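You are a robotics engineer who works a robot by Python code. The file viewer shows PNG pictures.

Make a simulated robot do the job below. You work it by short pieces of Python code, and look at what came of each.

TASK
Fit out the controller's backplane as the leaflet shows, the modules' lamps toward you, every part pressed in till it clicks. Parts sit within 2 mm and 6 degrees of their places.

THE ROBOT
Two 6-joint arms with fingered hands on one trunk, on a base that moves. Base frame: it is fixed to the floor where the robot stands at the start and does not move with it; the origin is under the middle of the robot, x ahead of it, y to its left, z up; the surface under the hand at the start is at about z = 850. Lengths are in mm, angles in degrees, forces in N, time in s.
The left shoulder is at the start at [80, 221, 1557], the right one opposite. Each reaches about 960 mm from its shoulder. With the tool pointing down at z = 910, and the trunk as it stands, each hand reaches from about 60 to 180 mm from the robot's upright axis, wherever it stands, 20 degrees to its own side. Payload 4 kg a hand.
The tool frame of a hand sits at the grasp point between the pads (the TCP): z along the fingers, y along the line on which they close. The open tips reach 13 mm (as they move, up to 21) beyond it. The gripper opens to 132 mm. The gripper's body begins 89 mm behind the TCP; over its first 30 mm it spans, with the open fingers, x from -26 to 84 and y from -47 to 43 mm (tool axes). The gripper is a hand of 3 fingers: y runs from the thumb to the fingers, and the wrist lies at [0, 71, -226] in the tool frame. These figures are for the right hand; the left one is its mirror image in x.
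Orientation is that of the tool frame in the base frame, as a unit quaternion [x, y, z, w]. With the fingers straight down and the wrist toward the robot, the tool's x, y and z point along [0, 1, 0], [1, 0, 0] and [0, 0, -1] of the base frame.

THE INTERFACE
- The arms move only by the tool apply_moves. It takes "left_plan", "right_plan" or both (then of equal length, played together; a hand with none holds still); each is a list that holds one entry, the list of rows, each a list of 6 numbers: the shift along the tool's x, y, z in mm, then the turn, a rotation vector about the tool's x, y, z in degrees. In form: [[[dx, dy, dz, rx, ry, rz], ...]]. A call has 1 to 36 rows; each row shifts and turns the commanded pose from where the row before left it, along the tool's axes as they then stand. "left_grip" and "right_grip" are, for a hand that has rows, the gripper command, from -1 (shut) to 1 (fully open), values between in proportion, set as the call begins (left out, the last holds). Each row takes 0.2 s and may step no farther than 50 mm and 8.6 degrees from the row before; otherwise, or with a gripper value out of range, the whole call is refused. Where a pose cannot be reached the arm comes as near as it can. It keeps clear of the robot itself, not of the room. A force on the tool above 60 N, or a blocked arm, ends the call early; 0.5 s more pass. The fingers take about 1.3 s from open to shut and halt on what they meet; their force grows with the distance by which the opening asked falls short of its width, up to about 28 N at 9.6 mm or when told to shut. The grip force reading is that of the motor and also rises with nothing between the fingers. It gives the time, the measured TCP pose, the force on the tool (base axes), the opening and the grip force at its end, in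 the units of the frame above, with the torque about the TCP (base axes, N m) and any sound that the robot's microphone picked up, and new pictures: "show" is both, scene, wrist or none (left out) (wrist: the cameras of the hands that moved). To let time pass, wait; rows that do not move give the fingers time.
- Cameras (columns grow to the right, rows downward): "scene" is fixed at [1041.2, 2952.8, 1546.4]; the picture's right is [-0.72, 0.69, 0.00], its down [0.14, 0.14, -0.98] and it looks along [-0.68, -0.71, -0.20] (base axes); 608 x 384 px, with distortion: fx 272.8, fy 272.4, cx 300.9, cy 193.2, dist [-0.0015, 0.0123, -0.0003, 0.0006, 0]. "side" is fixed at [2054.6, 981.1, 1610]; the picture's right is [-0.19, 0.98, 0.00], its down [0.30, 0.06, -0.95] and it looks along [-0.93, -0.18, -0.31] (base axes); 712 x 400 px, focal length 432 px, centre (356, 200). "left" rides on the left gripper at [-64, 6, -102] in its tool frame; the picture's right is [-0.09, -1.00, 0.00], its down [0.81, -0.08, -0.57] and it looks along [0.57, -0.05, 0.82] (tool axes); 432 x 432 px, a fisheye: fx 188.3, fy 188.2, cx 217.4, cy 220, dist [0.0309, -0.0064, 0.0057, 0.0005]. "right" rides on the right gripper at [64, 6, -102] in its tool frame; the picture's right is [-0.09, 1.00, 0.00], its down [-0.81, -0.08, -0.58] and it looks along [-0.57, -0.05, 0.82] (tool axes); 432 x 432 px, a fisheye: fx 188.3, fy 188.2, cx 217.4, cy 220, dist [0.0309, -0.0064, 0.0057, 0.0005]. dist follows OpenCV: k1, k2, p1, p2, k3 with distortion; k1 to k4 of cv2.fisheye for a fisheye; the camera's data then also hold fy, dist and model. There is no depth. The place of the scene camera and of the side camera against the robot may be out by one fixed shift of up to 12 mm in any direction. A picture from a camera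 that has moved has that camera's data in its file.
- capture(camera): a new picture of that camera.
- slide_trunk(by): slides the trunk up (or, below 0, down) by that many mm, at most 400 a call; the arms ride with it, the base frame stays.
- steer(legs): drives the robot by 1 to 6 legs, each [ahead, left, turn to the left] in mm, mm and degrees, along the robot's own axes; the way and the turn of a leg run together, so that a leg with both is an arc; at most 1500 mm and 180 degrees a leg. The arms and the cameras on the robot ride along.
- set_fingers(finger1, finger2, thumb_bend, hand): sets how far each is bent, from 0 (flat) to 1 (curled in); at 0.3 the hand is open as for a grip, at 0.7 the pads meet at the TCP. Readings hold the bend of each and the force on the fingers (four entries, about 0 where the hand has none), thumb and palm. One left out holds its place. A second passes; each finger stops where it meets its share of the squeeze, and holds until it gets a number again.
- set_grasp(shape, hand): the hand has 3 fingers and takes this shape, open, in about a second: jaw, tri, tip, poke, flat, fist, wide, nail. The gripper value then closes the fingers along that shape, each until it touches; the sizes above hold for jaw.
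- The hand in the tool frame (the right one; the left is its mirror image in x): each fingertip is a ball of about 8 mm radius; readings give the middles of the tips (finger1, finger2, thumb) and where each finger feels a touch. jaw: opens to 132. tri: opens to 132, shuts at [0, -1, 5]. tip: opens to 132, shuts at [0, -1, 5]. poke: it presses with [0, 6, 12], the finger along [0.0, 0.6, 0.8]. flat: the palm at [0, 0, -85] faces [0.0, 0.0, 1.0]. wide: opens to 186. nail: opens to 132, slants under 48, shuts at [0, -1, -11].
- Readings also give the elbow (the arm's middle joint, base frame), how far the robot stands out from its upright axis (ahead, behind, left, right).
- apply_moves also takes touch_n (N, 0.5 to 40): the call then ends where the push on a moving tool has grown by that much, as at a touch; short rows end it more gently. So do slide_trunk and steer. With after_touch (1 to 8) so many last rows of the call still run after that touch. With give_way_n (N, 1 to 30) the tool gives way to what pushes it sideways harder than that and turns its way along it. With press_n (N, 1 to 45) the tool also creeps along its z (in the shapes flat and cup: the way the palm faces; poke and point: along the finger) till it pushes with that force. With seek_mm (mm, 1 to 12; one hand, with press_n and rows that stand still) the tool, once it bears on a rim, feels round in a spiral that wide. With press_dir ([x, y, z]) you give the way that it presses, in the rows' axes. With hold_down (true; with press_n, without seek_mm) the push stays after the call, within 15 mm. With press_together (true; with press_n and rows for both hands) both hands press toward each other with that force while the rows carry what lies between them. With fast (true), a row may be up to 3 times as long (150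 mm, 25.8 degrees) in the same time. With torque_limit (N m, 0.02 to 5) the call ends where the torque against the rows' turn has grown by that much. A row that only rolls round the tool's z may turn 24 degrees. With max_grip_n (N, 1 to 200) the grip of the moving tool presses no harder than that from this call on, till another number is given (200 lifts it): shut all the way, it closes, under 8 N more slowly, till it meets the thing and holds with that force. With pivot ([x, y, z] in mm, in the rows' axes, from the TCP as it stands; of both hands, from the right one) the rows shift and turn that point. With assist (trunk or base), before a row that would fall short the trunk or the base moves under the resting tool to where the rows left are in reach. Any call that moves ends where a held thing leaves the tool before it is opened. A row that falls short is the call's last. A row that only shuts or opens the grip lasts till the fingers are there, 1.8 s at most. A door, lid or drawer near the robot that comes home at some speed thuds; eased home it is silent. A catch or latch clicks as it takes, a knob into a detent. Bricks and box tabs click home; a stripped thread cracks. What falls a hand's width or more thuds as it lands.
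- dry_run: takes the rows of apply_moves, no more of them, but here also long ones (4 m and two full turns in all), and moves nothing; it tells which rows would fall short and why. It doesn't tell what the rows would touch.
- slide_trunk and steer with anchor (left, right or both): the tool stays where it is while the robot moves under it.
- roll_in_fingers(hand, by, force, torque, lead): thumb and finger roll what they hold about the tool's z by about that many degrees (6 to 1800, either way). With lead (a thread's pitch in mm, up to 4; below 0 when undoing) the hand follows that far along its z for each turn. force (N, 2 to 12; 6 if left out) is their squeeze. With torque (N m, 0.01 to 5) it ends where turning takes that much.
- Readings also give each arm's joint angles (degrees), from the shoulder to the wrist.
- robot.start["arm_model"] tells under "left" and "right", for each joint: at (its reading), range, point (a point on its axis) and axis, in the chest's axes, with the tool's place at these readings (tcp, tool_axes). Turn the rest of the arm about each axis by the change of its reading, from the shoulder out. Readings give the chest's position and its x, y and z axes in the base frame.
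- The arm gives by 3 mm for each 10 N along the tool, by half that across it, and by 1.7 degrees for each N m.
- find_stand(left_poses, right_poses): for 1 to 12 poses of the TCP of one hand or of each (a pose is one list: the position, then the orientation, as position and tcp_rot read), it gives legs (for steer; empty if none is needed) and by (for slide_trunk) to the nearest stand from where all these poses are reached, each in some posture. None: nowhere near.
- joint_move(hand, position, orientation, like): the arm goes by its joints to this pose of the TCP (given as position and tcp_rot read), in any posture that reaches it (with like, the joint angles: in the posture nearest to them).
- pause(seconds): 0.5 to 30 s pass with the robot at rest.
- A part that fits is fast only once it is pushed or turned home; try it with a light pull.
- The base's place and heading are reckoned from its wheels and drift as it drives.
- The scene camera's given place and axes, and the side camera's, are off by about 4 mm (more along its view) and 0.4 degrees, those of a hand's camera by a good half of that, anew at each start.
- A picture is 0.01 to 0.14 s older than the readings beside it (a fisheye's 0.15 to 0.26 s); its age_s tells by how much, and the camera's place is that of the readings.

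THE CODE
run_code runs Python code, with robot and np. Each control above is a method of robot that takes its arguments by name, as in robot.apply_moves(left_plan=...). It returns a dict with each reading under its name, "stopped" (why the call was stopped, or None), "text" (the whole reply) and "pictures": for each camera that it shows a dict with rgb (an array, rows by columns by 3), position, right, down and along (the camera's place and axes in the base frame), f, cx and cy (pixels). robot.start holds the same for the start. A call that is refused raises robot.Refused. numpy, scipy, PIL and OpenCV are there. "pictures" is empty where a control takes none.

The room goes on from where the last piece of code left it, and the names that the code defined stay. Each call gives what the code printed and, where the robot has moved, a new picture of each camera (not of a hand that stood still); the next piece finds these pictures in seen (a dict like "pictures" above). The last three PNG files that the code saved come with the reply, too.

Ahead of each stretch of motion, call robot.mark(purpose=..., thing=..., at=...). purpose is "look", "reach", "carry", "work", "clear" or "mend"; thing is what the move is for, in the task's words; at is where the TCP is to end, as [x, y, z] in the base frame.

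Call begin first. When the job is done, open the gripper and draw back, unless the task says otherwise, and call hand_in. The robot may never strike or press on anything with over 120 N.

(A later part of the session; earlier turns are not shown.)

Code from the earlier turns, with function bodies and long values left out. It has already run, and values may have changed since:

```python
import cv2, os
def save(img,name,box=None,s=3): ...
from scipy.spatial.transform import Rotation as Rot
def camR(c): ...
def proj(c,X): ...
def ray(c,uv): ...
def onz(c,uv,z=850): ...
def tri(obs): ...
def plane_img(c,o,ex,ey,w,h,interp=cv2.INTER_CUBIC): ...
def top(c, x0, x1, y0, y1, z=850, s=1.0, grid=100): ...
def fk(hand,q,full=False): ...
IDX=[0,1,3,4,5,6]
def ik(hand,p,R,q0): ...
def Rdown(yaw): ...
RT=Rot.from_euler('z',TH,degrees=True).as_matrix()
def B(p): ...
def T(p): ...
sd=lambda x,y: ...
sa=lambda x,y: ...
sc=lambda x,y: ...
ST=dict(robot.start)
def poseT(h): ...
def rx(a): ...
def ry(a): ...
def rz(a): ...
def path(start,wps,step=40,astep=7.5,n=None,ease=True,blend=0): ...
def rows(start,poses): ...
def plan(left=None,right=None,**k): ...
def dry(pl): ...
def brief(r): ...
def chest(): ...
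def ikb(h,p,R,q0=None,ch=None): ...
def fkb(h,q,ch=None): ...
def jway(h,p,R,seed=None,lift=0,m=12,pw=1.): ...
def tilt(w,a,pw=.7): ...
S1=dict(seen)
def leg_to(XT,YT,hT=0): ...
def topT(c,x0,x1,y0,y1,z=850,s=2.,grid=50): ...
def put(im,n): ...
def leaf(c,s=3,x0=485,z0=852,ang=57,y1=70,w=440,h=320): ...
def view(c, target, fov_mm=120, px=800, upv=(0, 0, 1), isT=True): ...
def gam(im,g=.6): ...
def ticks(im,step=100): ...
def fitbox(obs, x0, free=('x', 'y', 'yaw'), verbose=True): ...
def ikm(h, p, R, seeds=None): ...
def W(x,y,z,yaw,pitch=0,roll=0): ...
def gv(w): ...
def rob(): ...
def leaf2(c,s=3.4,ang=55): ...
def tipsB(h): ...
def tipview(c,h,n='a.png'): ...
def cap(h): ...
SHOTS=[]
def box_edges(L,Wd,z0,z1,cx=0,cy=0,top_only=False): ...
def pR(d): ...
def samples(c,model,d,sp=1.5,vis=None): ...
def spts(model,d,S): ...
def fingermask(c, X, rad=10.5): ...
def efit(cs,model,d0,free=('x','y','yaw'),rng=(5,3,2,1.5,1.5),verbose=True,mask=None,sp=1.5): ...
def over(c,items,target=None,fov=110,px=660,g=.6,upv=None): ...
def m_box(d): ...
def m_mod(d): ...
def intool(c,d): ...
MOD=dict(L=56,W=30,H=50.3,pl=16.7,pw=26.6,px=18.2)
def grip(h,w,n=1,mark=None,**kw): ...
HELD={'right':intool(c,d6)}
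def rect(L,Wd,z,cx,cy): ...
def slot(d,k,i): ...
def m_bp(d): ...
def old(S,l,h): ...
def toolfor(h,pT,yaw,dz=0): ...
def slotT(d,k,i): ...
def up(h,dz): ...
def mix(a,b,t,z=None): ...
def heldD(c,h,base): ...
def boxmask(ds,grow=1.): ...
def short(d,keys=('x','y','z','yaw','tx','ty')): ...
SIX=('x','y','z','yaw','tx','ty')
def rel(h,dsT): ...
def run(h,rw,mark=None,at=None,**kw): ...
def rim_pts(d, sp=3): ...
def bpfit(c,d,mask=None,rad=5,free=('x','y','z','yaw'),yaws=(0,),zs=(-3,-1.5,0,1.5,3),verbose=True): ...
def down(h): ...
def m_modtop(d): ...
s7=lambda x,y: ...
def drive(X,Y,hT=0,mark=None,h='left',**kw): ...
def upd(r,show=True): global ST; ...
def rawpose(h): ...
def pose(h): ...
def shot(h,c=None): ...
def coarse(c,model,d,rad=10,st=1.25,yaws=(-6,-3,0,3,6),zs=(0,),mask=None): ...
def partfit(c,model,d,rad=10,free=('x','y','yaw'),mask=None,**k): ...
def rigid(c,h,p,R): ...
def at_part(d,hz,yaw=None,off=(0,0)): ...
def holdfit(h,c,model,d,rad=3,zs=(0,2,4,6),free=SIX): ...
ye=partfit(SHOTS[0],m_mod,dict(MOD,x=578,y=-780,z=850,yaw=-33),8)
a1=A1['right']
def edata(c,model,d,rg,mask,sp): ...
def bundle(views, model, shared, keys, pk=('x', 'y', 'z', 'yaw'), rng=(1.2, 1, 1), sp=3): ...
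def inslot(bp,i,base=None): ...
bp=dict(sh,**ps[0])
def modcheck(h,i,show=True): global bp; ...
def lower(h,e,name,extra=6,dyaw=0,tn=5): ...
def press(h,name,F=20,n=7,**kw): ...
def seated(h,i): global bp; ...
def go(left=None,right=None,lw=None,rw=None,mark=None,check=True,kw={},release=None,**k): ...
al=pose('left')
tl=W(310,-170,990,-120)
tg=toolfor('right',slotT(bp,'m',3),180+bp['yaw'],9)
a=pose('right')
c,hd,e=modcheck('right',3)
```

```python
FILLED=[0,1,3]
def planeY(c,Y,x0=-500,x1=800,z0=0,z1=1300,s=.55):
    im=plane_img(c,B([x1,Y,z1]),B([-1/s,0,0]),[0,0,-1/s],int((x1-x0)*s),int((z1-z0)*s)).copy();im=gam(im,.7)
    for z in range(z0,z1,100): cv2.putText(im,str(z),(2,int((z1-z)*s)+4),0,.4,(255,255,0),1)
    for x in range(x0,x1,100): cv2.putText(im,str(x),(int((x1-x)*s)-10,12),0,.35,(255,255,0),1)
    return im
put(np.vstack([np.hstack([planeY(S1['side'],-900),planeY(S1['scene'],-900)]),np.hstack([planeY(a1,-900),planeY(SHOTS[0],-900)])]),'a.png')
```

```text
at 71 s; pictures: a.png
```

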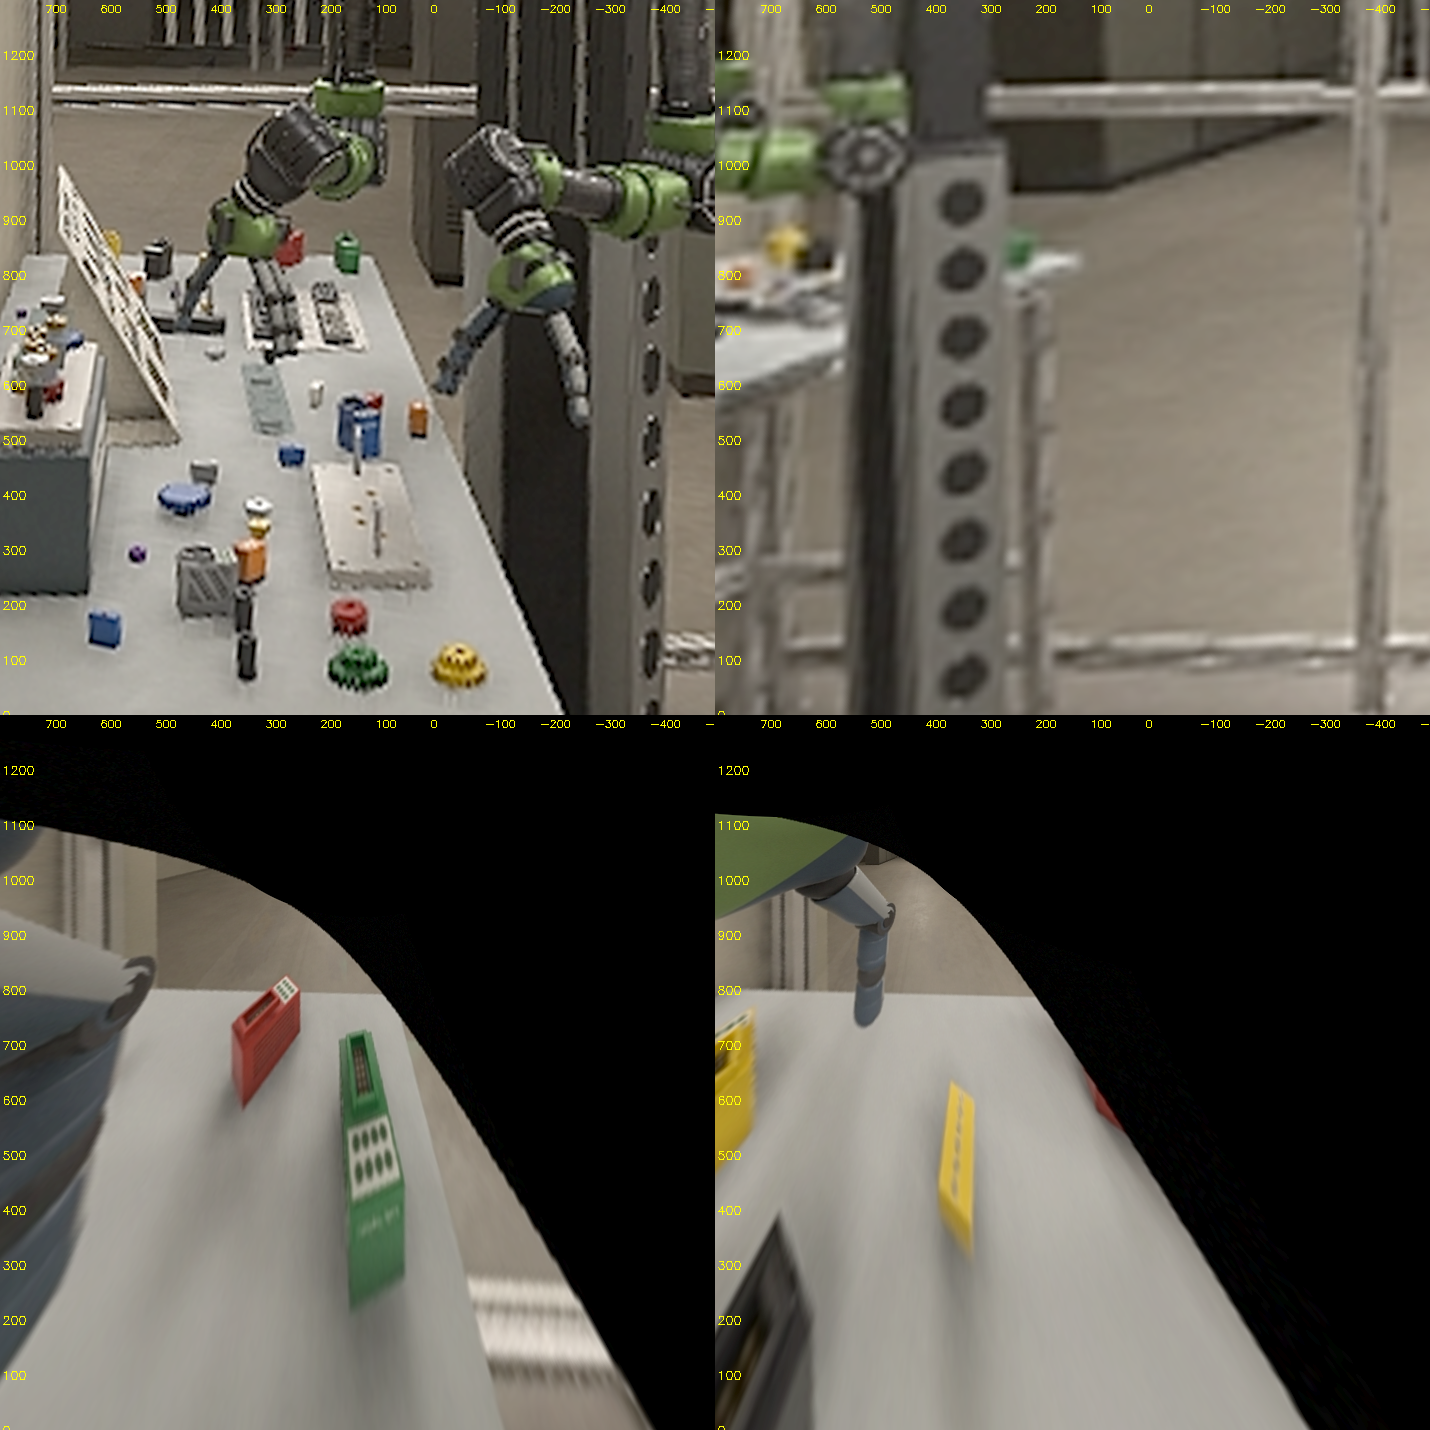

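```python
a=pose('right');tg=W(579,-780,935,144.5)
r=go(right=[up('right',45),mix(a,tg,.2,970),mix(a,tg,.9,965),tg],rw=80,release='right',mark=('reach','yellow module'),blend=.8)
c=shot('right')
ye=partfit(c,m_mod,dict(ye,x=579,y=-780),6,('x','y','z','yaw'),yaws=(-3,0,3),zs=(-2,0,2));print(intool(c,ye)[0])
put(over(c,[(m_mod,ye)]),'a.png')
```

```text
t 74.2 stopped None
left T [ 309.72 -167.76  991.5 ] yaw -120.0 z [-0.  0. -1.] F [0.16 0.38 0.6 ] tq [ 0.03 -0.03  0.  ] w 75.5 g 0.0
right T [ 578.07 -782.14  936.1 ] yaw 144.3 z [ 0.  0. -1.] F [-0.58  0.56 -0.3 ] tq [ 0.    0.   -0.04] w 78.7 g 0.1
fit {'x': 581.44, 'y': -778.82, 'z': 851.78, 'yaw': -33.97}
[-4.67 -1.66 84.35]
at 74 s; pictures: scene, right, side, a.png
```

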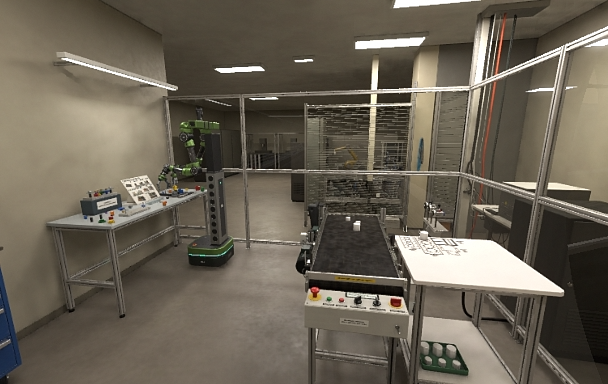

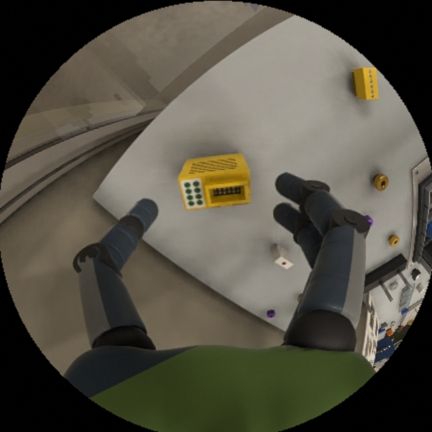

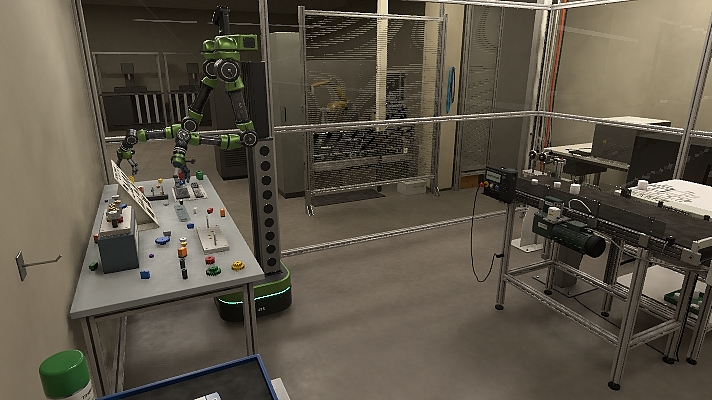

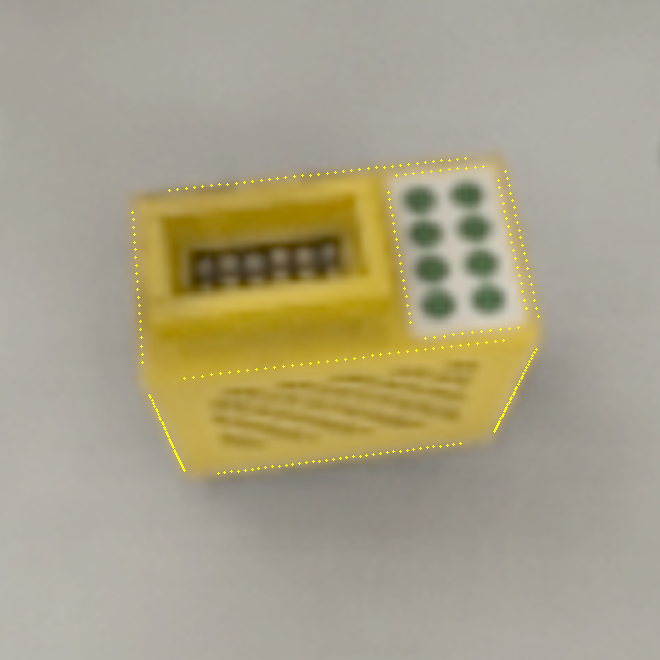

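```python
def pick(h,d,model,hz,yaw,name,off=(0,.5),gkw={},zs=(0,2,4),show=True,tn=6):
    tg=at_part(d,hz,yaw,off);a=pose(h)
    r=go(**{h:[mix(a,tg,1,a[0][2]-.35*(a[0][2]-tg[0][2])),tg]},mark=('reach',name),step=12,kw=dict(touch_n=tn))
    if not r or r['stopped']: return None,None
    grip(h,None,**gkw);c=shot(h);e=holdfit(h,c,model,d,zs=zs)
    if show: put(over(c,[(model,e)],fov=110 if d['L']>40 else 70),'a.png')
    return c,e
c,e=pick('right',ye,m_mod,42,ye['yaw']+180,'yellow module')
def feas(h,XY,pT,yaw,seed,zc=1557,hT=0,pitch=0):
    p=rz(-hT)@(np.array(pT,float)-[XY[0],XY[1],zc])
    q,e=ik(h,p,rz(-hT)@ry(-pitch)@Rdown(yaw),seed);return int(e),q[IDX].round().astype(int).tolist()
for Xr in (-200,-230,-260,-290):
  for Yr in (-457,-520):
    print(Xr,Yr,[feas('right',(Xr,Yr),[300,-429,z],-1,[0,20,0,60,10,-100,10]) for z in (905,925,975)],[feas('right',(Xr,Yr),[298,-549,z],-1,[0,20,0,60,10,-100,10]) for z in (905,975)])
```

```text
t 76.4 stopped None
left T [ 310.   -167.72  991.3 ] yaw -120.0 z [-0. -0. -1.] F [-0.9  0.8  0. ] tq [ 0.02 -0.03  0.02] w 75.5 g 0.1
right T [ 584.85 -779.09  892.2 ] yaw 145.9 z [-0. -0. -1.] F [ 0.26 -0.32  0.6 ] tq [-0.01  0.02  0.  ] w 78.7 g 0.1
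t 78.2 stopped None
left T [ 310.   -167.72  991.3 ] yaw -120.0 z [-0. -0. -1.] F [-0.3  0.6 -0.3] tq [0.   0.02 0.03] w 75.5 g 0.1
right T [ 584.15 -780.19  892.2 ] yaw 146.1 z [ 0. -0. -1.] F [-0.62 -0.16 -0.7 ] tq [ 0.03 -0.02  0.06] w 50.8 g 27.8
[[12.0, 34.3, 5.6], [-11.2, 34.5, 5.4], [0.0, -33.4, 2.5]] [14.1, 13.2, 0.0, 0.1, 27.3, 0.1] [[10.6, 28.6, 4.7], [-12.1, 29.6, 4.7], [-0.5, -27.1, 2.7]]
right held {'x': 584.27, 'y': -779.8, 'z': 852.33, 'yaw': -33.62, 'tx': -0.43, 'ty': -0.86} [ 0.33 -0.29 39.57]
-200 -457 [(0, [-27, 33, 40, 18, -109, 28]), (0, [-27, 31, 47, 19, -114, 30]), (30, [-27, 34, 47, 20, -116, 32])] [(10, [-15, 24, 54, 11, -116, 17]), (69, [-15, 28, 51, 12, -116, 19])]
-200 -520 [(2, [-32, 48, 12, 21, -95, 28]), (0, [-32, 41, 29, 21, -105, 32]), (3, [-32, 36, 46, 23, -116, 37])] [(0, [-21, 27, 51, 16, -115, 24]), (51, [-22, 31, 49, 17, -116, 27])]
-230 -457 [(0, [-25, 48, 12, 17, -97, 23]), (0, [-25, 39, 32, 17, -108, 26]), (14, [-25, 38, 42, 19, -116, 30])] [(0, [-14, 29, 47, 10, -115, 16]), (51, [-14, 38, 38, 11, -116, 17])]
-230 -520 [(19, [-31, 49, 12, 20, -94, 27]), (10, [-31, 50, 12, 20, -96, 28]), (0, [-31, 43, 34, 21, -112, 33])] [(0, [-20, 34, 38, 14, -110, 21]), (34, [-20, 37, 41, 15, -116, 24])]
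-260 -457 [(18, [-24, 49, 12, 16, -96, 22]), (9, [-24, 50, 12, 16, -98, 22]), (0, [-24, 42, 36, 17, -115, 27])] [(0, [-13, 38, 31, 9, -108, 14]), (31, [-13, 41, 35, 10, -116, 16])]
-260 -520 [(36, [-29, 50, 12, 19, -93, 26]), (28, [-29, 51, 12, 19, -96, 27]), (7, [-29, 55, 12, 19, -101, 28])] [(3, [-19, 48, 12, 13, -98, 17]), (15, [-19, 41, 37, 14, -116, 22])]
-290 -457 [(36, [-23, 50, 12, 15, -95, 21]), (27, [-23, 51, 12, 15, -97, 21]), (6, [-23, 55, 12, 16, -103, 23])] [(10, [-12, 48, 12, 9, -99, 12]), (10, [-12, 43, 33, 10, -116, 15])]
-290 -520 [(54, [-28, 51, 12, 18, -93, 25]), (45, [-28, 52, 12, 18, -95, 26]), (25, [-28, 56, 12, 19, -100, 27])] [(21, [-18, 49, 12, 12, -97, 17]), (0, [-18, 45, 32, 13, -114, 20])]
at 78 s; pictures: scene, right, side, a.png
```

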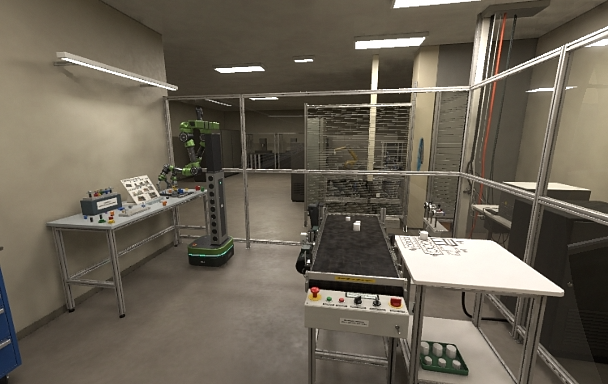

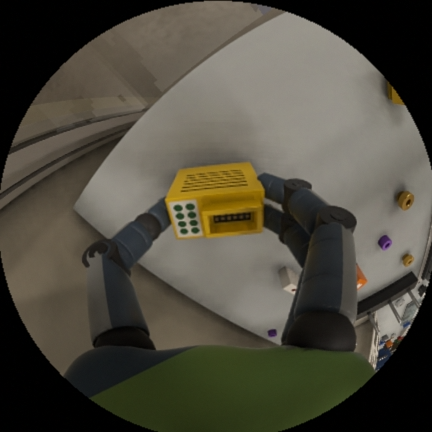

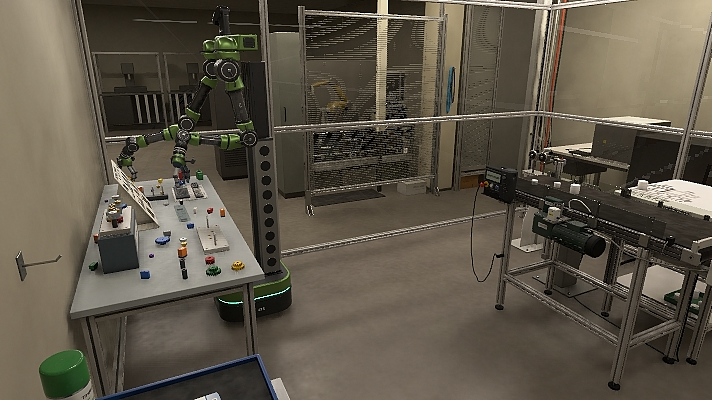

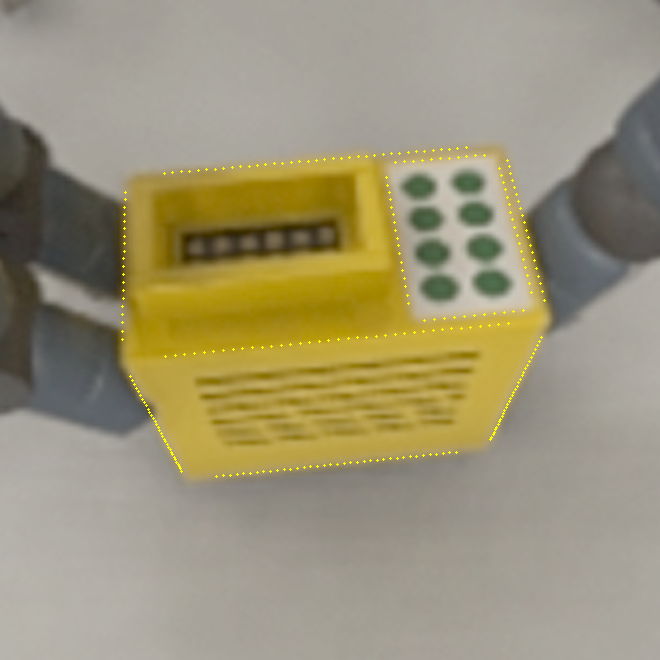

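```python
for zc in (1557,1585):
  for Yr in (-457,-500,-540):
    o=[]
    for Xr in range(-60,-240,-15):
        a=feas('right',(Xr,Yr),[300,-429,893],-1,[-25,20,0,60,20,-100,30],zc);b=feas('right',(Xr,Yr),[300,-429,928],-1,[-25,20,0,60,20,-100,30],zc)
        if a[0]==0 and b[0]==0: o.append((Xr,a[1][2],b[1][4]))
    print(zc,Yr,o)
```

```text
1557 -457 [(-195, 37, -115), (-210, 28, -113)]
1557 -500 [(-135, 51, -116), (-150, 46, -115), (-165, 40, -114), (-180, 32, -112), (-195, 18, -110)]
1557 -540 [(-60, 62, -115), (-75, 58, -115), (-90, 55, -114), (-105, 51, -114), (-120, 46, -113), (-135, 41, -112), (-150, 34, -111), (-165, 23, -109)]
1585 -457 [(-105, 58, -116), (-120, 54, -115), (-135, 50, -115), (-150, 45, -114), (-165, 39, -112), (-180, 31, -111), (-195, 12, -109)]
1585 -500 [(-60, 61, -114), (-75, 58, -113), (-90, 55, -113), (-105, 51, -113), (-120, 46, -112), (-135, 41, -111), (-150, 34, -109), (-165, 23, -108)]
1585 -540 [(-60, 54, -110), (-75, 50, -110), (-90, 46, -109), (-105, 41, -109), (-120, 34, -107), (-135, 25, -106)]
at 78 s; pictures: none, as the robot has not moved
```

```python
a=pose('right');tg=W(440,-600,975,105)
r=go(right=[up('right',35),mix(a,tg,.25,965),tg],mark=('carry','yellow module'),blend=.8)
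if r:
    r=drive(-160,-520,mark=('carry','yellow module'),h='right')
    c=shot('right');cl=shot('left')
    hd=efit(c,m_mod,heldD(c,'right',MOD),SIX,rng=(1.6,1.2,1),verbose=False);print(intool(c,hd)[0],HELD['right'][0])
    bp2=bpfit(c,bp,boxmask([dict(hd,H=58)]+[inslot(bp,j) for j in FILLED],3),rad=7,yaws=(-1,0,1))
    put(over(c,[(m_bp,bp2)],target=[270,-500,874],fov=260,px=900,upv=(1,0,0)),'a.png')
```

```text
t 80.3 stopped None
left T [ 309.36 -166.74  990.3 ] yaw -120.0 z [-0. -0. -1.] F [-0.42 -0.06  0.7 ] tq [ 0.01  0.03 -0.02] w 75.5 g 0.0
right T [ 439.43 -600.36  975.3 ] yaw 105.3 z [ 0.   -0.01 -1.  ] F [ 0.22 -0.04 -0.9 ] tq [ 0.02 -0.    0.  ] w 50.8 g 28.5
t 82.4 stopped None
left T [ 222.08 -231.33  990.4 ] yaw -120.2 z [-0. -0. -1.] F [-0.04 -0.72  0.3 ] tq [0.02 0.04 0.03] w 75.5 g 0.0
right T [ 349.47 -663.19  974.8 ] yaw 105.0 z [-0.01 -0.   -1.  ] F [-0.08  0.56 -0.5 ] tq [-0.01 -0.01  0.02] w 50.8 g 27.6
robot [-160.6  -522.52    0.2 ]
[-0.54 -0.02 40.4 ] [ 0.33 -0.29 39.57]
bp {'x': 304.68, 'y': -448.29, 'z': 874.12, 'yaw': -1.28} coarse (np.float64(3.0650214450004354), array([5., 1., 0.]), 0)
at 82 s; pictures: scene, right, left, side, a.png
```

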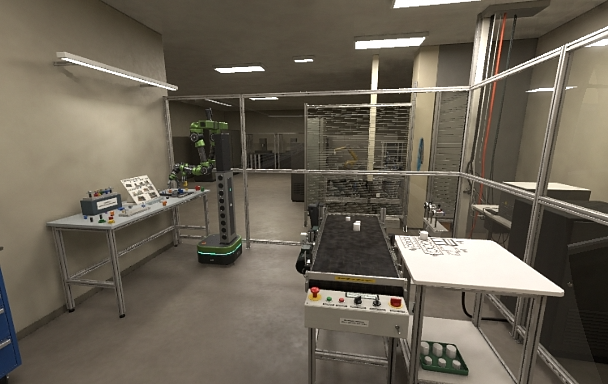

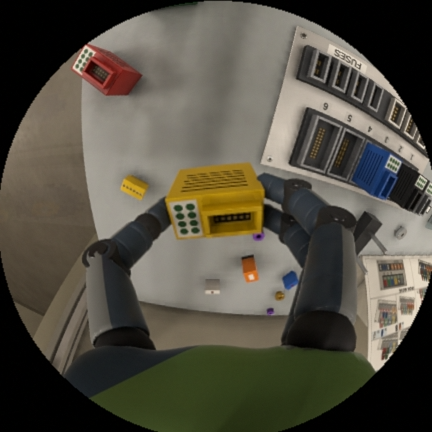

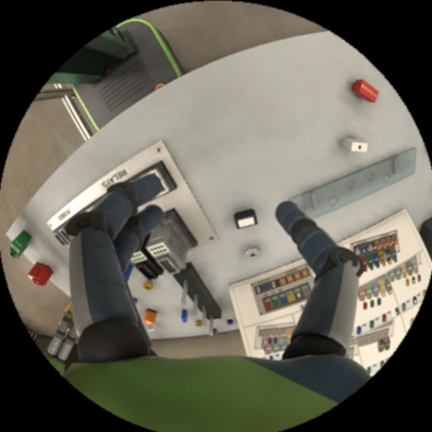

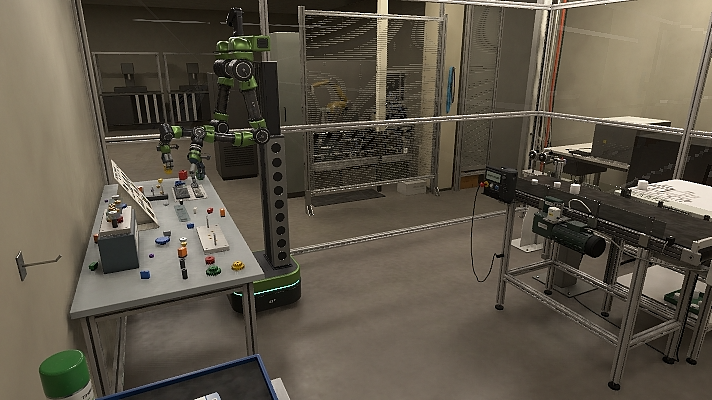

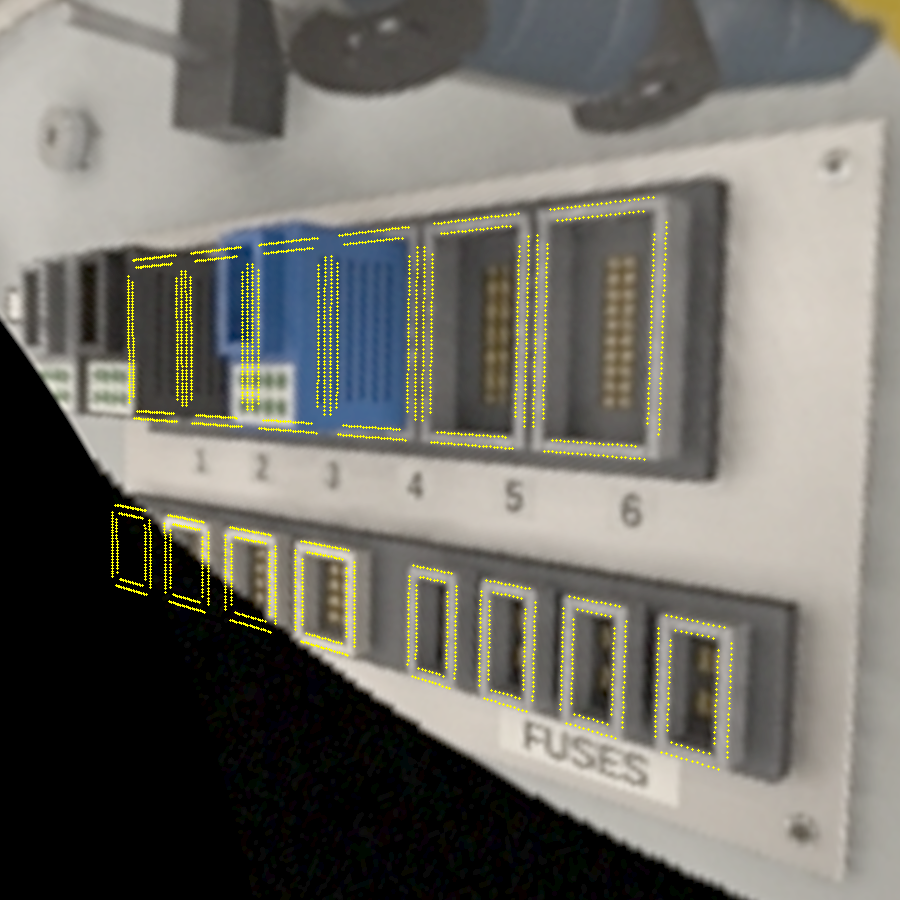

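```python
bp=bp2;HELD['right']=intool(c,hd)
def pit(w,a,dz=0,dx=0): return (w[0]+B([dx,0,dz]),RT@ry(-a)@RT.T@w[1])
def yawmix(a,b,t,z,ya,yb,pitch):
    p=a[0]+(b[0]-a[0])*t;return (np.r_[p[:2],z],RT@ry(-pitch)@Rdown(ya+(yb-ya)*t))
tg=toolfor('right',slotT(bp,'m',2),180+bp['yaw'],9);a=pose('right')
for k in (1,1.3,1.6):
    wp=[yawmix(a,tg,.25,985,105,-1,8*k),yawmix(a,tg,.5,987,105,-1,15*k),yawmix(a,tg,.75,987,105,-1,15*k),pit(tg,9*k,58),pit(tg,5*k,30),tg]
    r=go(right=wp,mark=('carry','yellow module'),step=30,blend=.5)
    if r: break
if r: c,hd,e=modcheck('right',2);print(ST['right_joint angles'])
```

```text
NOT MOVED right hand would fall short: row 5, 6, 7, 8, 9, 10, 11, 12, 13, 14, 15, 16 (row 5: joint 5 at its end (1 is at the shoulder); short by 9.0 mm and 4.0 degrees; another posture of the arm reaches the last pose; with assist the robot looks for a place from which the rows are in reach)
right fingertips at the last pose, as now bent (base frame): [[-133.0, -521.0, 919.0], [-152.0, -534.0, 919.0], [-181.0, -473.0, 921.0]]
NOT MOVED right hand would fall short: row 6, 7, 8, 9, 10, 11, 12, 13, 14, 15, 16 (row 6: joint 5 at its end (1 is at the shoulder); short by 17.0 mm and 7.0 degrees; another posture of the arm reaches the last pose; with assist the robot looks for a place from which the rows are in reach)
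right fingertips at the last pose, as now bent (base frame): [[-132.0, -521.0, 919.0], [-152.0, -535.0, 919.0], [-181.0, -473.0, 921.0]]
NOT MOVED right hand would fall short: row 7, 8, 9, 10, 11, 12, 13, 14, 15, 16, 17 (row 7: joint 5 at its end (1 is at the shoulder); short by 12.0 mm and 6.0 degrees; another posture of the arm reaches the last pose; with assist the robot looks for a place from which the rows are in reach)
right fingertips at the last pose, as now bent (base frame): [[-132.0, -521.0, 919.0], [-152.0, -535.0, 919.0], [-181.0, -473.0, 920.0]]
at 82 s; pictures: scene, side
```

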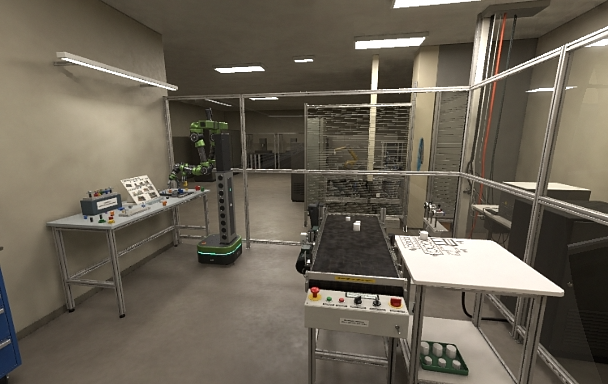

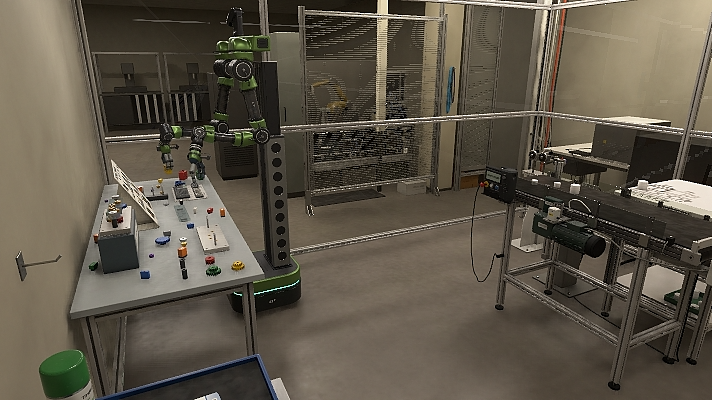

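```python
def jpath(h,targets,seeds,m=8,lift=0):
    q=np.array(ST[h+'_joint angles']);p0,R0=pose(h);off=p0-fkb(h,q)[0];out=[]
    for k,((p,R),sd) in enumerate(zip(targets,seeds)):
        q1,e=ikb(h,p,R,sd if sd is not None else q);print('q',q1.round(),round(e,1))
        for s in np.linspace(0,1,m+1)[1:]:
            a,A=fkb(h,q+(q1-q)*s);out.append((a+(off*(1-s) if k==0 else 0)+[0,0,lift*np.sin(np.pi*s)],A))
        q=q1
    return out
print(ST['right_joint angles'])
for pk in (10,14,18):
    wp=jpath('right',[pit(tg,pk,62)],[[-25,20,0,60,20,-100,30]])
    print([ (T(p).round().tolist(),round(np.degrees(np.arccos(-R[2,2])))) for p,R in wp])
    for s,dz in ((.55,30),(0,0)): print(ikb('right',*pit(tg,pk*s,dz),[-25,20,0,60,20,-100,30]))
```

```text
[-19.6, 7.5, 0.0, 90.7, -40.7, -99.3, -91.9]
q [ -37.   22.    0.   73.   21. -116.   45.] 9.0
[([363.0, -613.0, 969.0], 10), ([373.0, -569.0, 968.0], 18), ([378.0, -531.0, 970.0], 24), ([378.0, -500.0, 972.0], 26), ([371.0, -474.0, 973.0], 26), ([357.0, -454.0, 974.0], 23), ([336.0, -438.0, 975.0], 18), ([307.0, -424.0, 979.0], 11)]
(array([ -35.54,   24.71,    0.  ,   63.57,   22.45, -114.74,   42.24]), 5.533670925586661e-09)
(array([ -34.21,   30.29,    0.  ,   48.45,   23.96, -110.78,   38.41]), 1.0243058237768051e-07)
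q [ -38.   19.    0.   78.   19. -116.   45.] 0.0
[([362.0, -614.0, 971.0], 10), ([372.0, -569.0, 971.0], 18), ([377.0, -532.0, 974.0], 24), ([377.0, -501.0, 977.0], 27), ([370.0, -476.0, 979.0], 28), ([356.0, -456.0, 981.0], 25), ([334.0, -441.0, 982.0], 21), ([305.0, -428.0, 986.0], 14)]
(array([ -36.11,   23.3 ,    0.  ,   66.03,   21.3 , -113.84,   42.55]), 3.335077347654865e-08)
(array([ -34.21,   30.29,    0.  ,   48.45,   23.96, -110.78,   38.41]), 1.0243058237768051e-07)
q [ -39.   17.    0.   81.   16. -114.   45.] 0.0
[([362.0, -614.0, 972.0], 10), ([372.0, -569.0, 973.0], 19), ([377.0, -532.0, 976.0], 25), ([377.0, -501.0, 980.0], 29), ([370.0, -476.0, 982.0], 30), ([356.0, -456.0, 983.0], 28), ([334.0, -441.0, 984.0], 24), ([305.0, -428.0, 986.0], 18)]
(array([ -36.7 ,   21.94,    0.  ,   68.32,   20.1 , -112.85,   42.83]), 2.7386912092515373e-13)
(array([ -34.21,   30.29,    0.  ,   48.45,   23.96, -110.78,   38.41]), 1.0243058237768051e-07)
at 82 s; pictures: none, as the robot has not moved
```

```python
wp=jpath('right',[pit(tg,18,62)],[[-25,20,0,60,20,-100,30]])+[pit(tg,10,32),pit(tg,3,9),tg]
r=go(right=wp,mark=('carry','yellow module'),step=30,astep=7,blend=.3)
if r: c,hd,e=modcheck('right',2);print(ST['right_joint angles'])
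```

```text
q [ -39.   17.    0.   81.   16. -114.   45.] 0.0
t 87.2 stopped None
left T [ 219.68 -231.53  991.1 ] yaw -120.2 z [ 0.  0. -1.] F [-0.98 -0.14 -0.2 ] tq [ 0.   -0.03 -0.03] w 75.5 g 0.1
right T [ 301.76 -429.31  923.4 ] yaw -1.9 z [ 0.01 -0.   -1.  ] F [-0.26 -0.18 -1.5 ] tq [-0.02  0.   -0.05] w 50.7 g 28.1
held {'x': 303.24, 'y': -429.91, 'z': 884.23, 'yaw': 178.89, 'tx': 1.62, 'ty': 0.23} [-1.28  0.33 39.46] was [-0.54 -0.02 40.4 ]
bp {'x': 304.86, 'y': -451.94, 'z': 876.05, 'yaw': -1.08} coarse (np.float64(0.6767238851634936), array([ 1., -3.,  3.]), 0)
to go [ 1.99 -2.03 -8.18] yaw 0.03235328588530706
[-34.5, 28.7, 0.0, 51.3, 24.2, -111.7, 39.1]
at 87 s; pictures: scene, right, side, a.png
```

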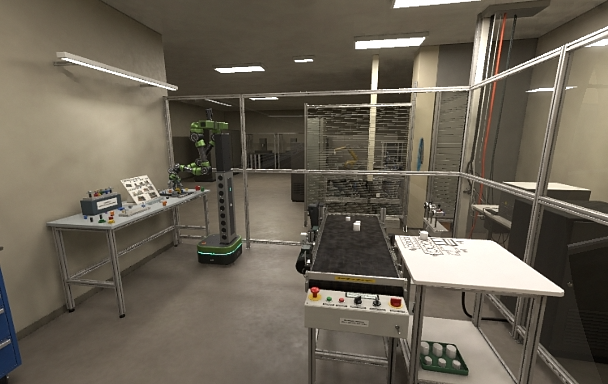

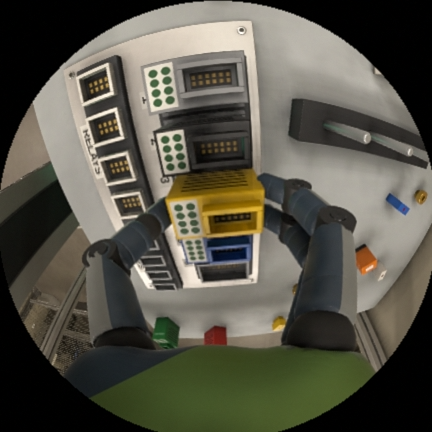

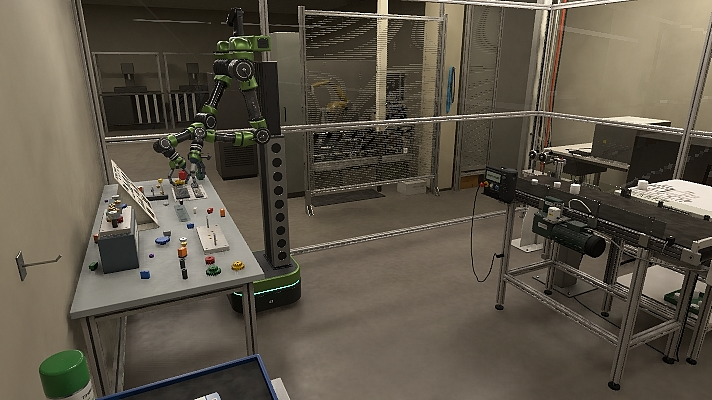

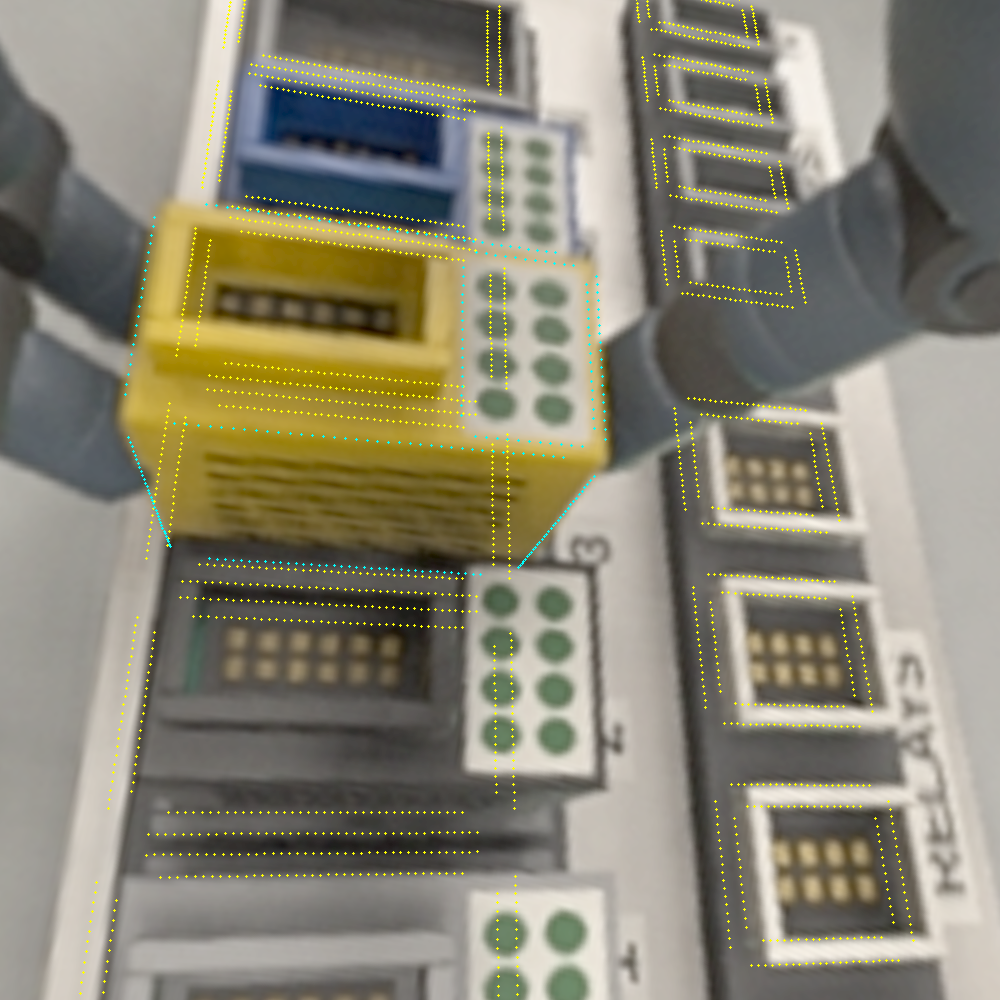

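```python
def modcheck(h,i,show=True,rad=7,c=None):
    global bp
    c=c or shot(h);h0=heldD(c,h,MOD)
    bp=bpfit(c,bp,boxmask([dict(h0,H=58)]+[inslot(bp,j) for j in FILLED],3),rad=rad)
    nb=boxmask([inslot(bp,j) for j in FILLED],1.5)
    hd=efit(c,m_mod,h0,SIX,rng=(1.6,1.2,1),verbose=False,mask=nb);old=HELD[h][0];HELD[h]=intool(c,hd);print('held',short(hd),HELD[h][0],'was',old)
    m=boxmask([dict(hd,H=58)]+[inslot(bp,j) for j in FILLED],1.5)
    bp=efit(c,m_bp,bp,('x','y','z','yaw'),rng=(1,1),mask=m,verbose=False,sp=2.5)
    e=slotT(bp,'m',i)-[hd['x'],hd['y'],hd['z']];print('to go',e,'yaw',(bp['yaw']+180-hd['yaw']+180)%360-180)
    if show: put(over(c,[(m_bp,bp),(m_mod,hd)],target=slotT(bp,'m',i)+[-30,0,0],fov=190,px=1000,upv=T(-c['tool'][1][:,0]*(1 if h=='right' else -1))),'a.png')
    return c,hd,e
bp=dict(bp,x=301,y=-449,z=874)
c,hd,e=modcheck('right',2)
for j in (1,3):
    t=partfit(c,m_modtop,dict(inslot(bp,j),H=50.3),2,('x','y','z'),mask=boxmask([dict(hd,H=58)],1),yaws=(0,),zs=(-1,0,1),st=1);print(j,slotT(bp,'m',j)-[t['x'],t['y'],t['z']])
```

```text
bp {'x': 298.16, 'y': -451.89, 'z': 875.96, 'yaw': -1.14} coarse (np.float64(2.5919886321072414), array([-3., -2.,  3.]), 0)
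held {'x': 302.71, 'y': -430.79, 'z': 884.28, 'yaw': 178.81, 'tx': 2.56, 'ty': -0.4} [-2.17 -0.16 39.4 ] was [-1.28  0.33 39.46]
to go [-4.15 -1.09 -8.33] yaw 0.05650005776149669
fit {'x': 300.23, 'y': -391.54, 'z': 867.07, 'yaw': 178.87}
1 [-0.88 -0.35  8.88]
fit {'x': 298.42, 'y': -468.85, 'z': 867.85, 'yaw': 178.87}
3 [-0.65 -3.02  8.1 ]
at 87 s; pictures: a.png
```

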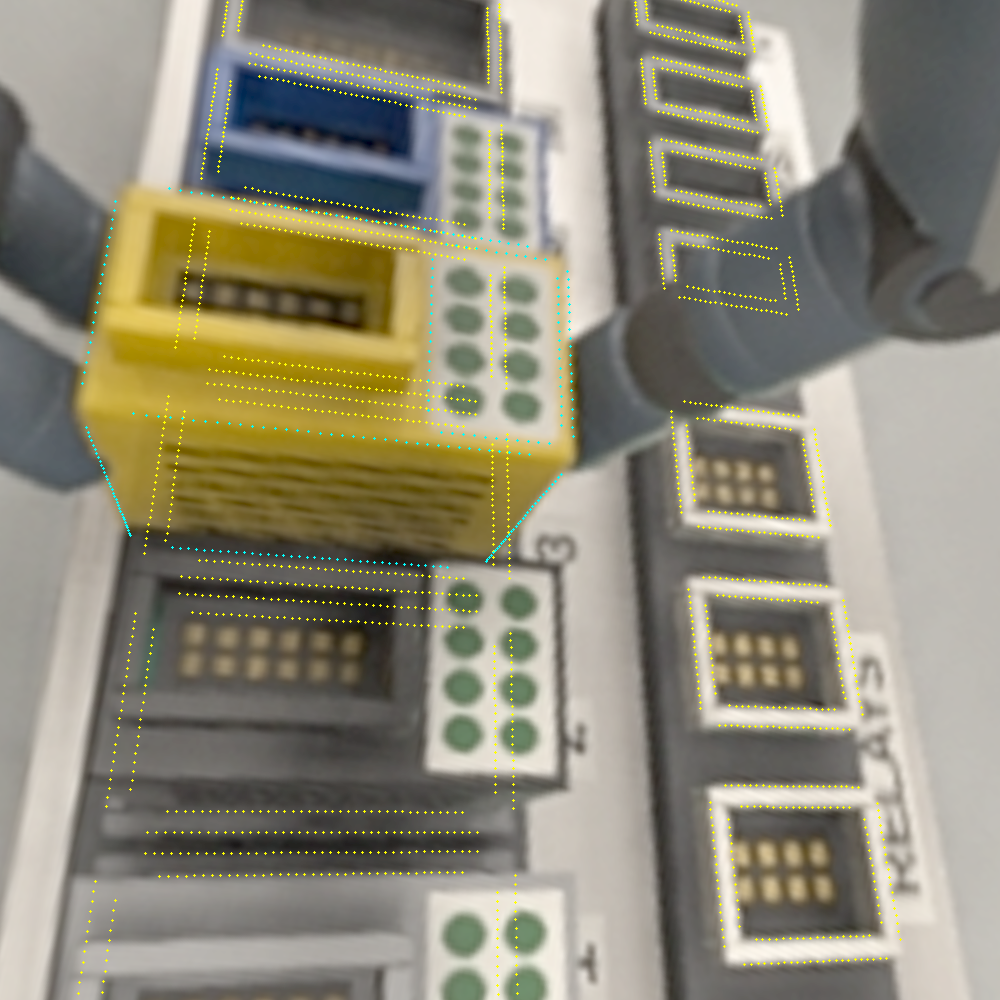

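```python
rs=[s for s in SHOTS if s['hand']=='right']
cg,cd=[s for s in rs if abs(T(s['tool'][0])[0]-584)<2 and s['tool'][0][2]<900][-1],[s for s in rs if abs(T(s['tool'][0])[0]-349.5)<2][-1]
HELD['right']=(np.array([0,-.2,40.]),np.array([[0,-1,0],[-1,0,0],[0,0,-1.]]))
print(intool(c,hd)[1])
res=[]
for s in (cg,cd):
    t=efit(s,m_mod,heldD(s,'right',MOD),SIX,rng=(2,1.6,1.2,1,1),verbose=False,sp=1);res.append(intool(s,t));print(res[-1][0],Rot.from_matrix(HELD['right'][1].T@res[-1][1]).as_rotvec(degrees=True))
HELD['right']=(np.mean([a[0] for a in res],0),Rot.from_matrix([a[1] for a in res]).mean().as_matrix())
put(np.hstack([over(s,[(m_mod,heldD(s,'right',MOD))],fov=90,px=560,upv=T(-s['tool'][1][:,0])) for s in (cg,cd,c)]),'a.png')
hd=heldD(c,'right',MOD);print(short(hd));e=slotT(bp,'m',2)-[hd['x'],hd['y'],hd['z']];print(e)
```

```text
[[-0.01 -1.    0.05]
 [-1.    0.01  0.01]
 [-0.01 -0.04 -1.  ]]
[ 0.34 -0.31 39.56] [-0.27 -0.81  0.35]
[-0.54 -0.02 40.44] [-0.07 -0.25  0.69]
{'x': 302.79, 'y': -428.72, 'z': 883.69, 'yaw': 178.62, 'tx': -0.18, 'ty': -0.15}
[-4.23 -3.16 -7.74]
at 87 s; pictures: a.png
```

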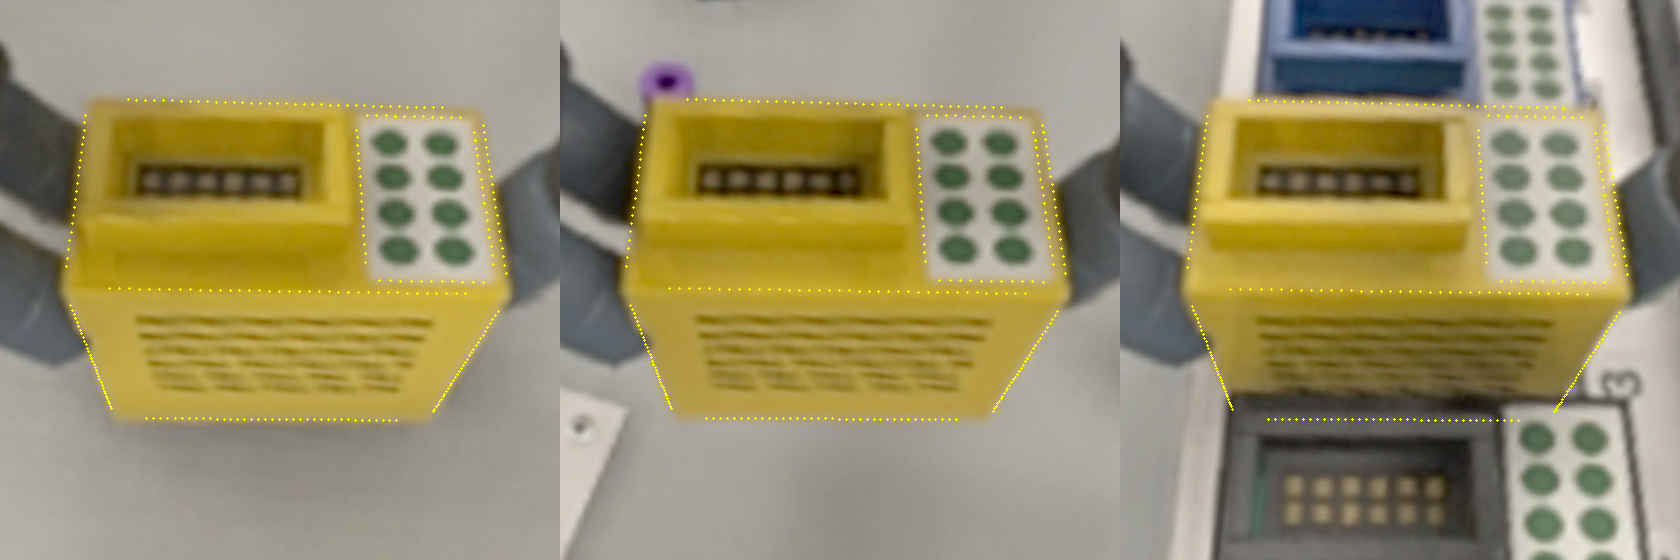

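```python
r=run('right',rel('right',[[-2,-1.5,-2],[-1.9,-1.5,-1.7]]),mark=('carry','yellow module'))
c=shot('right');hd=heldD(c,'right',MOD)
bp=bpfit(c,bp,boxmask([dict(hd,H=58)]+[inslot(bp,j) for j in FILLED],2),rad=3)
e=slotT(bp,'m',2)-[hd['x'],hd['y'],hd['z']];print(e)
t=partfit(c,m_modtop,dict(inslot(bp,1),H=50.3),2,('x','y','z'),mask=boxmask([dict(hd,H=58)],1),yaws=(0,),zs=(-1,0,1),st=1);print(slotT(bp,'m',1)-[t['x'],t['y'],t['z']])
if np.hypot(*e[:2])<2.2:
    r=lower('right',e+[.3,.1,0],'yellow module')
```

```text
t 88.0 stopped None
left T [ 220.04 -231.55  991.  ] yaw -120.2 z [-0. -0. -1.] F [-0.58 -0.44  0.4 ] tq [ 0.03 -0.01 -0.04] w 75.5 g 0.1
right T [ 300.35 -431.37  919.1 ] yaw -1.9 z [ 0.01 -0.   -1.  ] F [-1.2  0.4 -1.2] tq [ 0.01  0.01 -0.01] w 50.7 g 27.8
bp {'x': 297.97, 'y': -451.56, 'z': 874.59, 'yaw': -1.04} coarse (np.float64(2.178699752647553), array([-1. ,  0. , -1.5]), 0)
[-1.35 -0.5  -5.06]
fit {'x': 298.96, 'y': -392.22, 'z': 863.43, 'yaw': 178.96}
[ 0.1   0.65 11.16]
t 89.8 stopped stopped in row 6 (right hand): the force on the tool changed by as much as was asked; the commanded pose now lies on the row's line, as far along as the tool got
left T [ 220.14 -231.25  989.6 ] yaw -120.2 z [-0. -0. -1.] F [-0.5 -0.5 -0.4] tq [-0.03 -0.02  0.01] w 75.5 g 0.1
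right T [ 299.65 -431.97  913.5 ] yaw -2.0 z [ 0.01 -0.   -1.  ] F [ 0.62  0.66 -1.2 ] tq [ 0.   -0.01  0.  ] w 50.8 g 28.5
  >> stopped in row 6 (right hand): the force on the tool changed by as much as was asked; the commanded pose now lies on the row's line, as far along as the tool got
went down 6.2 of gap 5.1
at 90 s; pictures: scene, right, side
```

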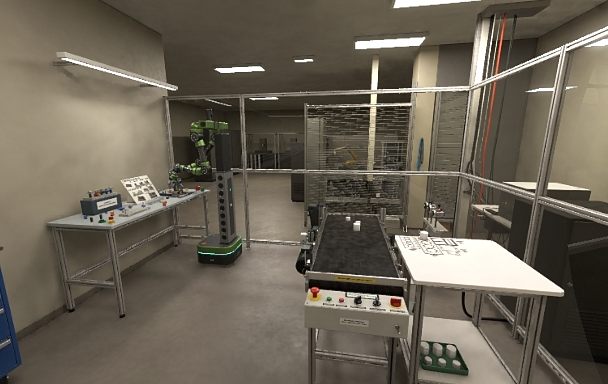

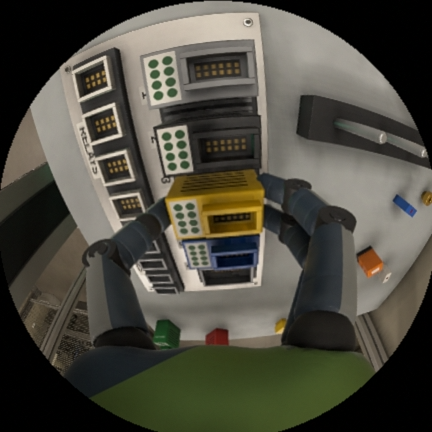

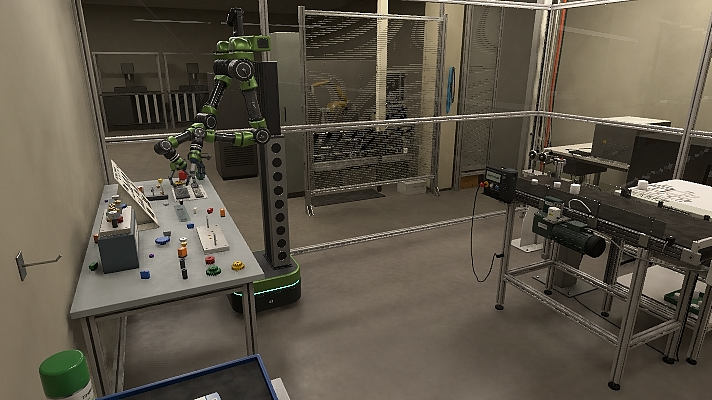

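```python
r=press('right','yellow module',F=26,n=9);print(ST['right_joint angles'])
```

```text
t 91.8 stopped None
left T [ 218.74 -231.95  991.5 ] yaw -120.5 z [-0.  0. -1.] F [-0.24  0.18 -0.1 ] tq [ 0.02 -0.03 -0.02] w 75.5 g 0.0
right T [ 298.37 -431.02  904.3 ] yaw -1.9 z [ 0.01  0.   -1.  ] F [-1.67 -4.24 25.2 ] tq [ 0.05 -0.06 -0.06] w 51.2 g 28.2
  >> heard: snap
sank 9.2 [-1.79, -0.66, 15.04]
[-34.5, 29.6, 0.0, 46.2, 23.5, -107.8, 37.3]
at 92 s; pictures: scene, right, side
```

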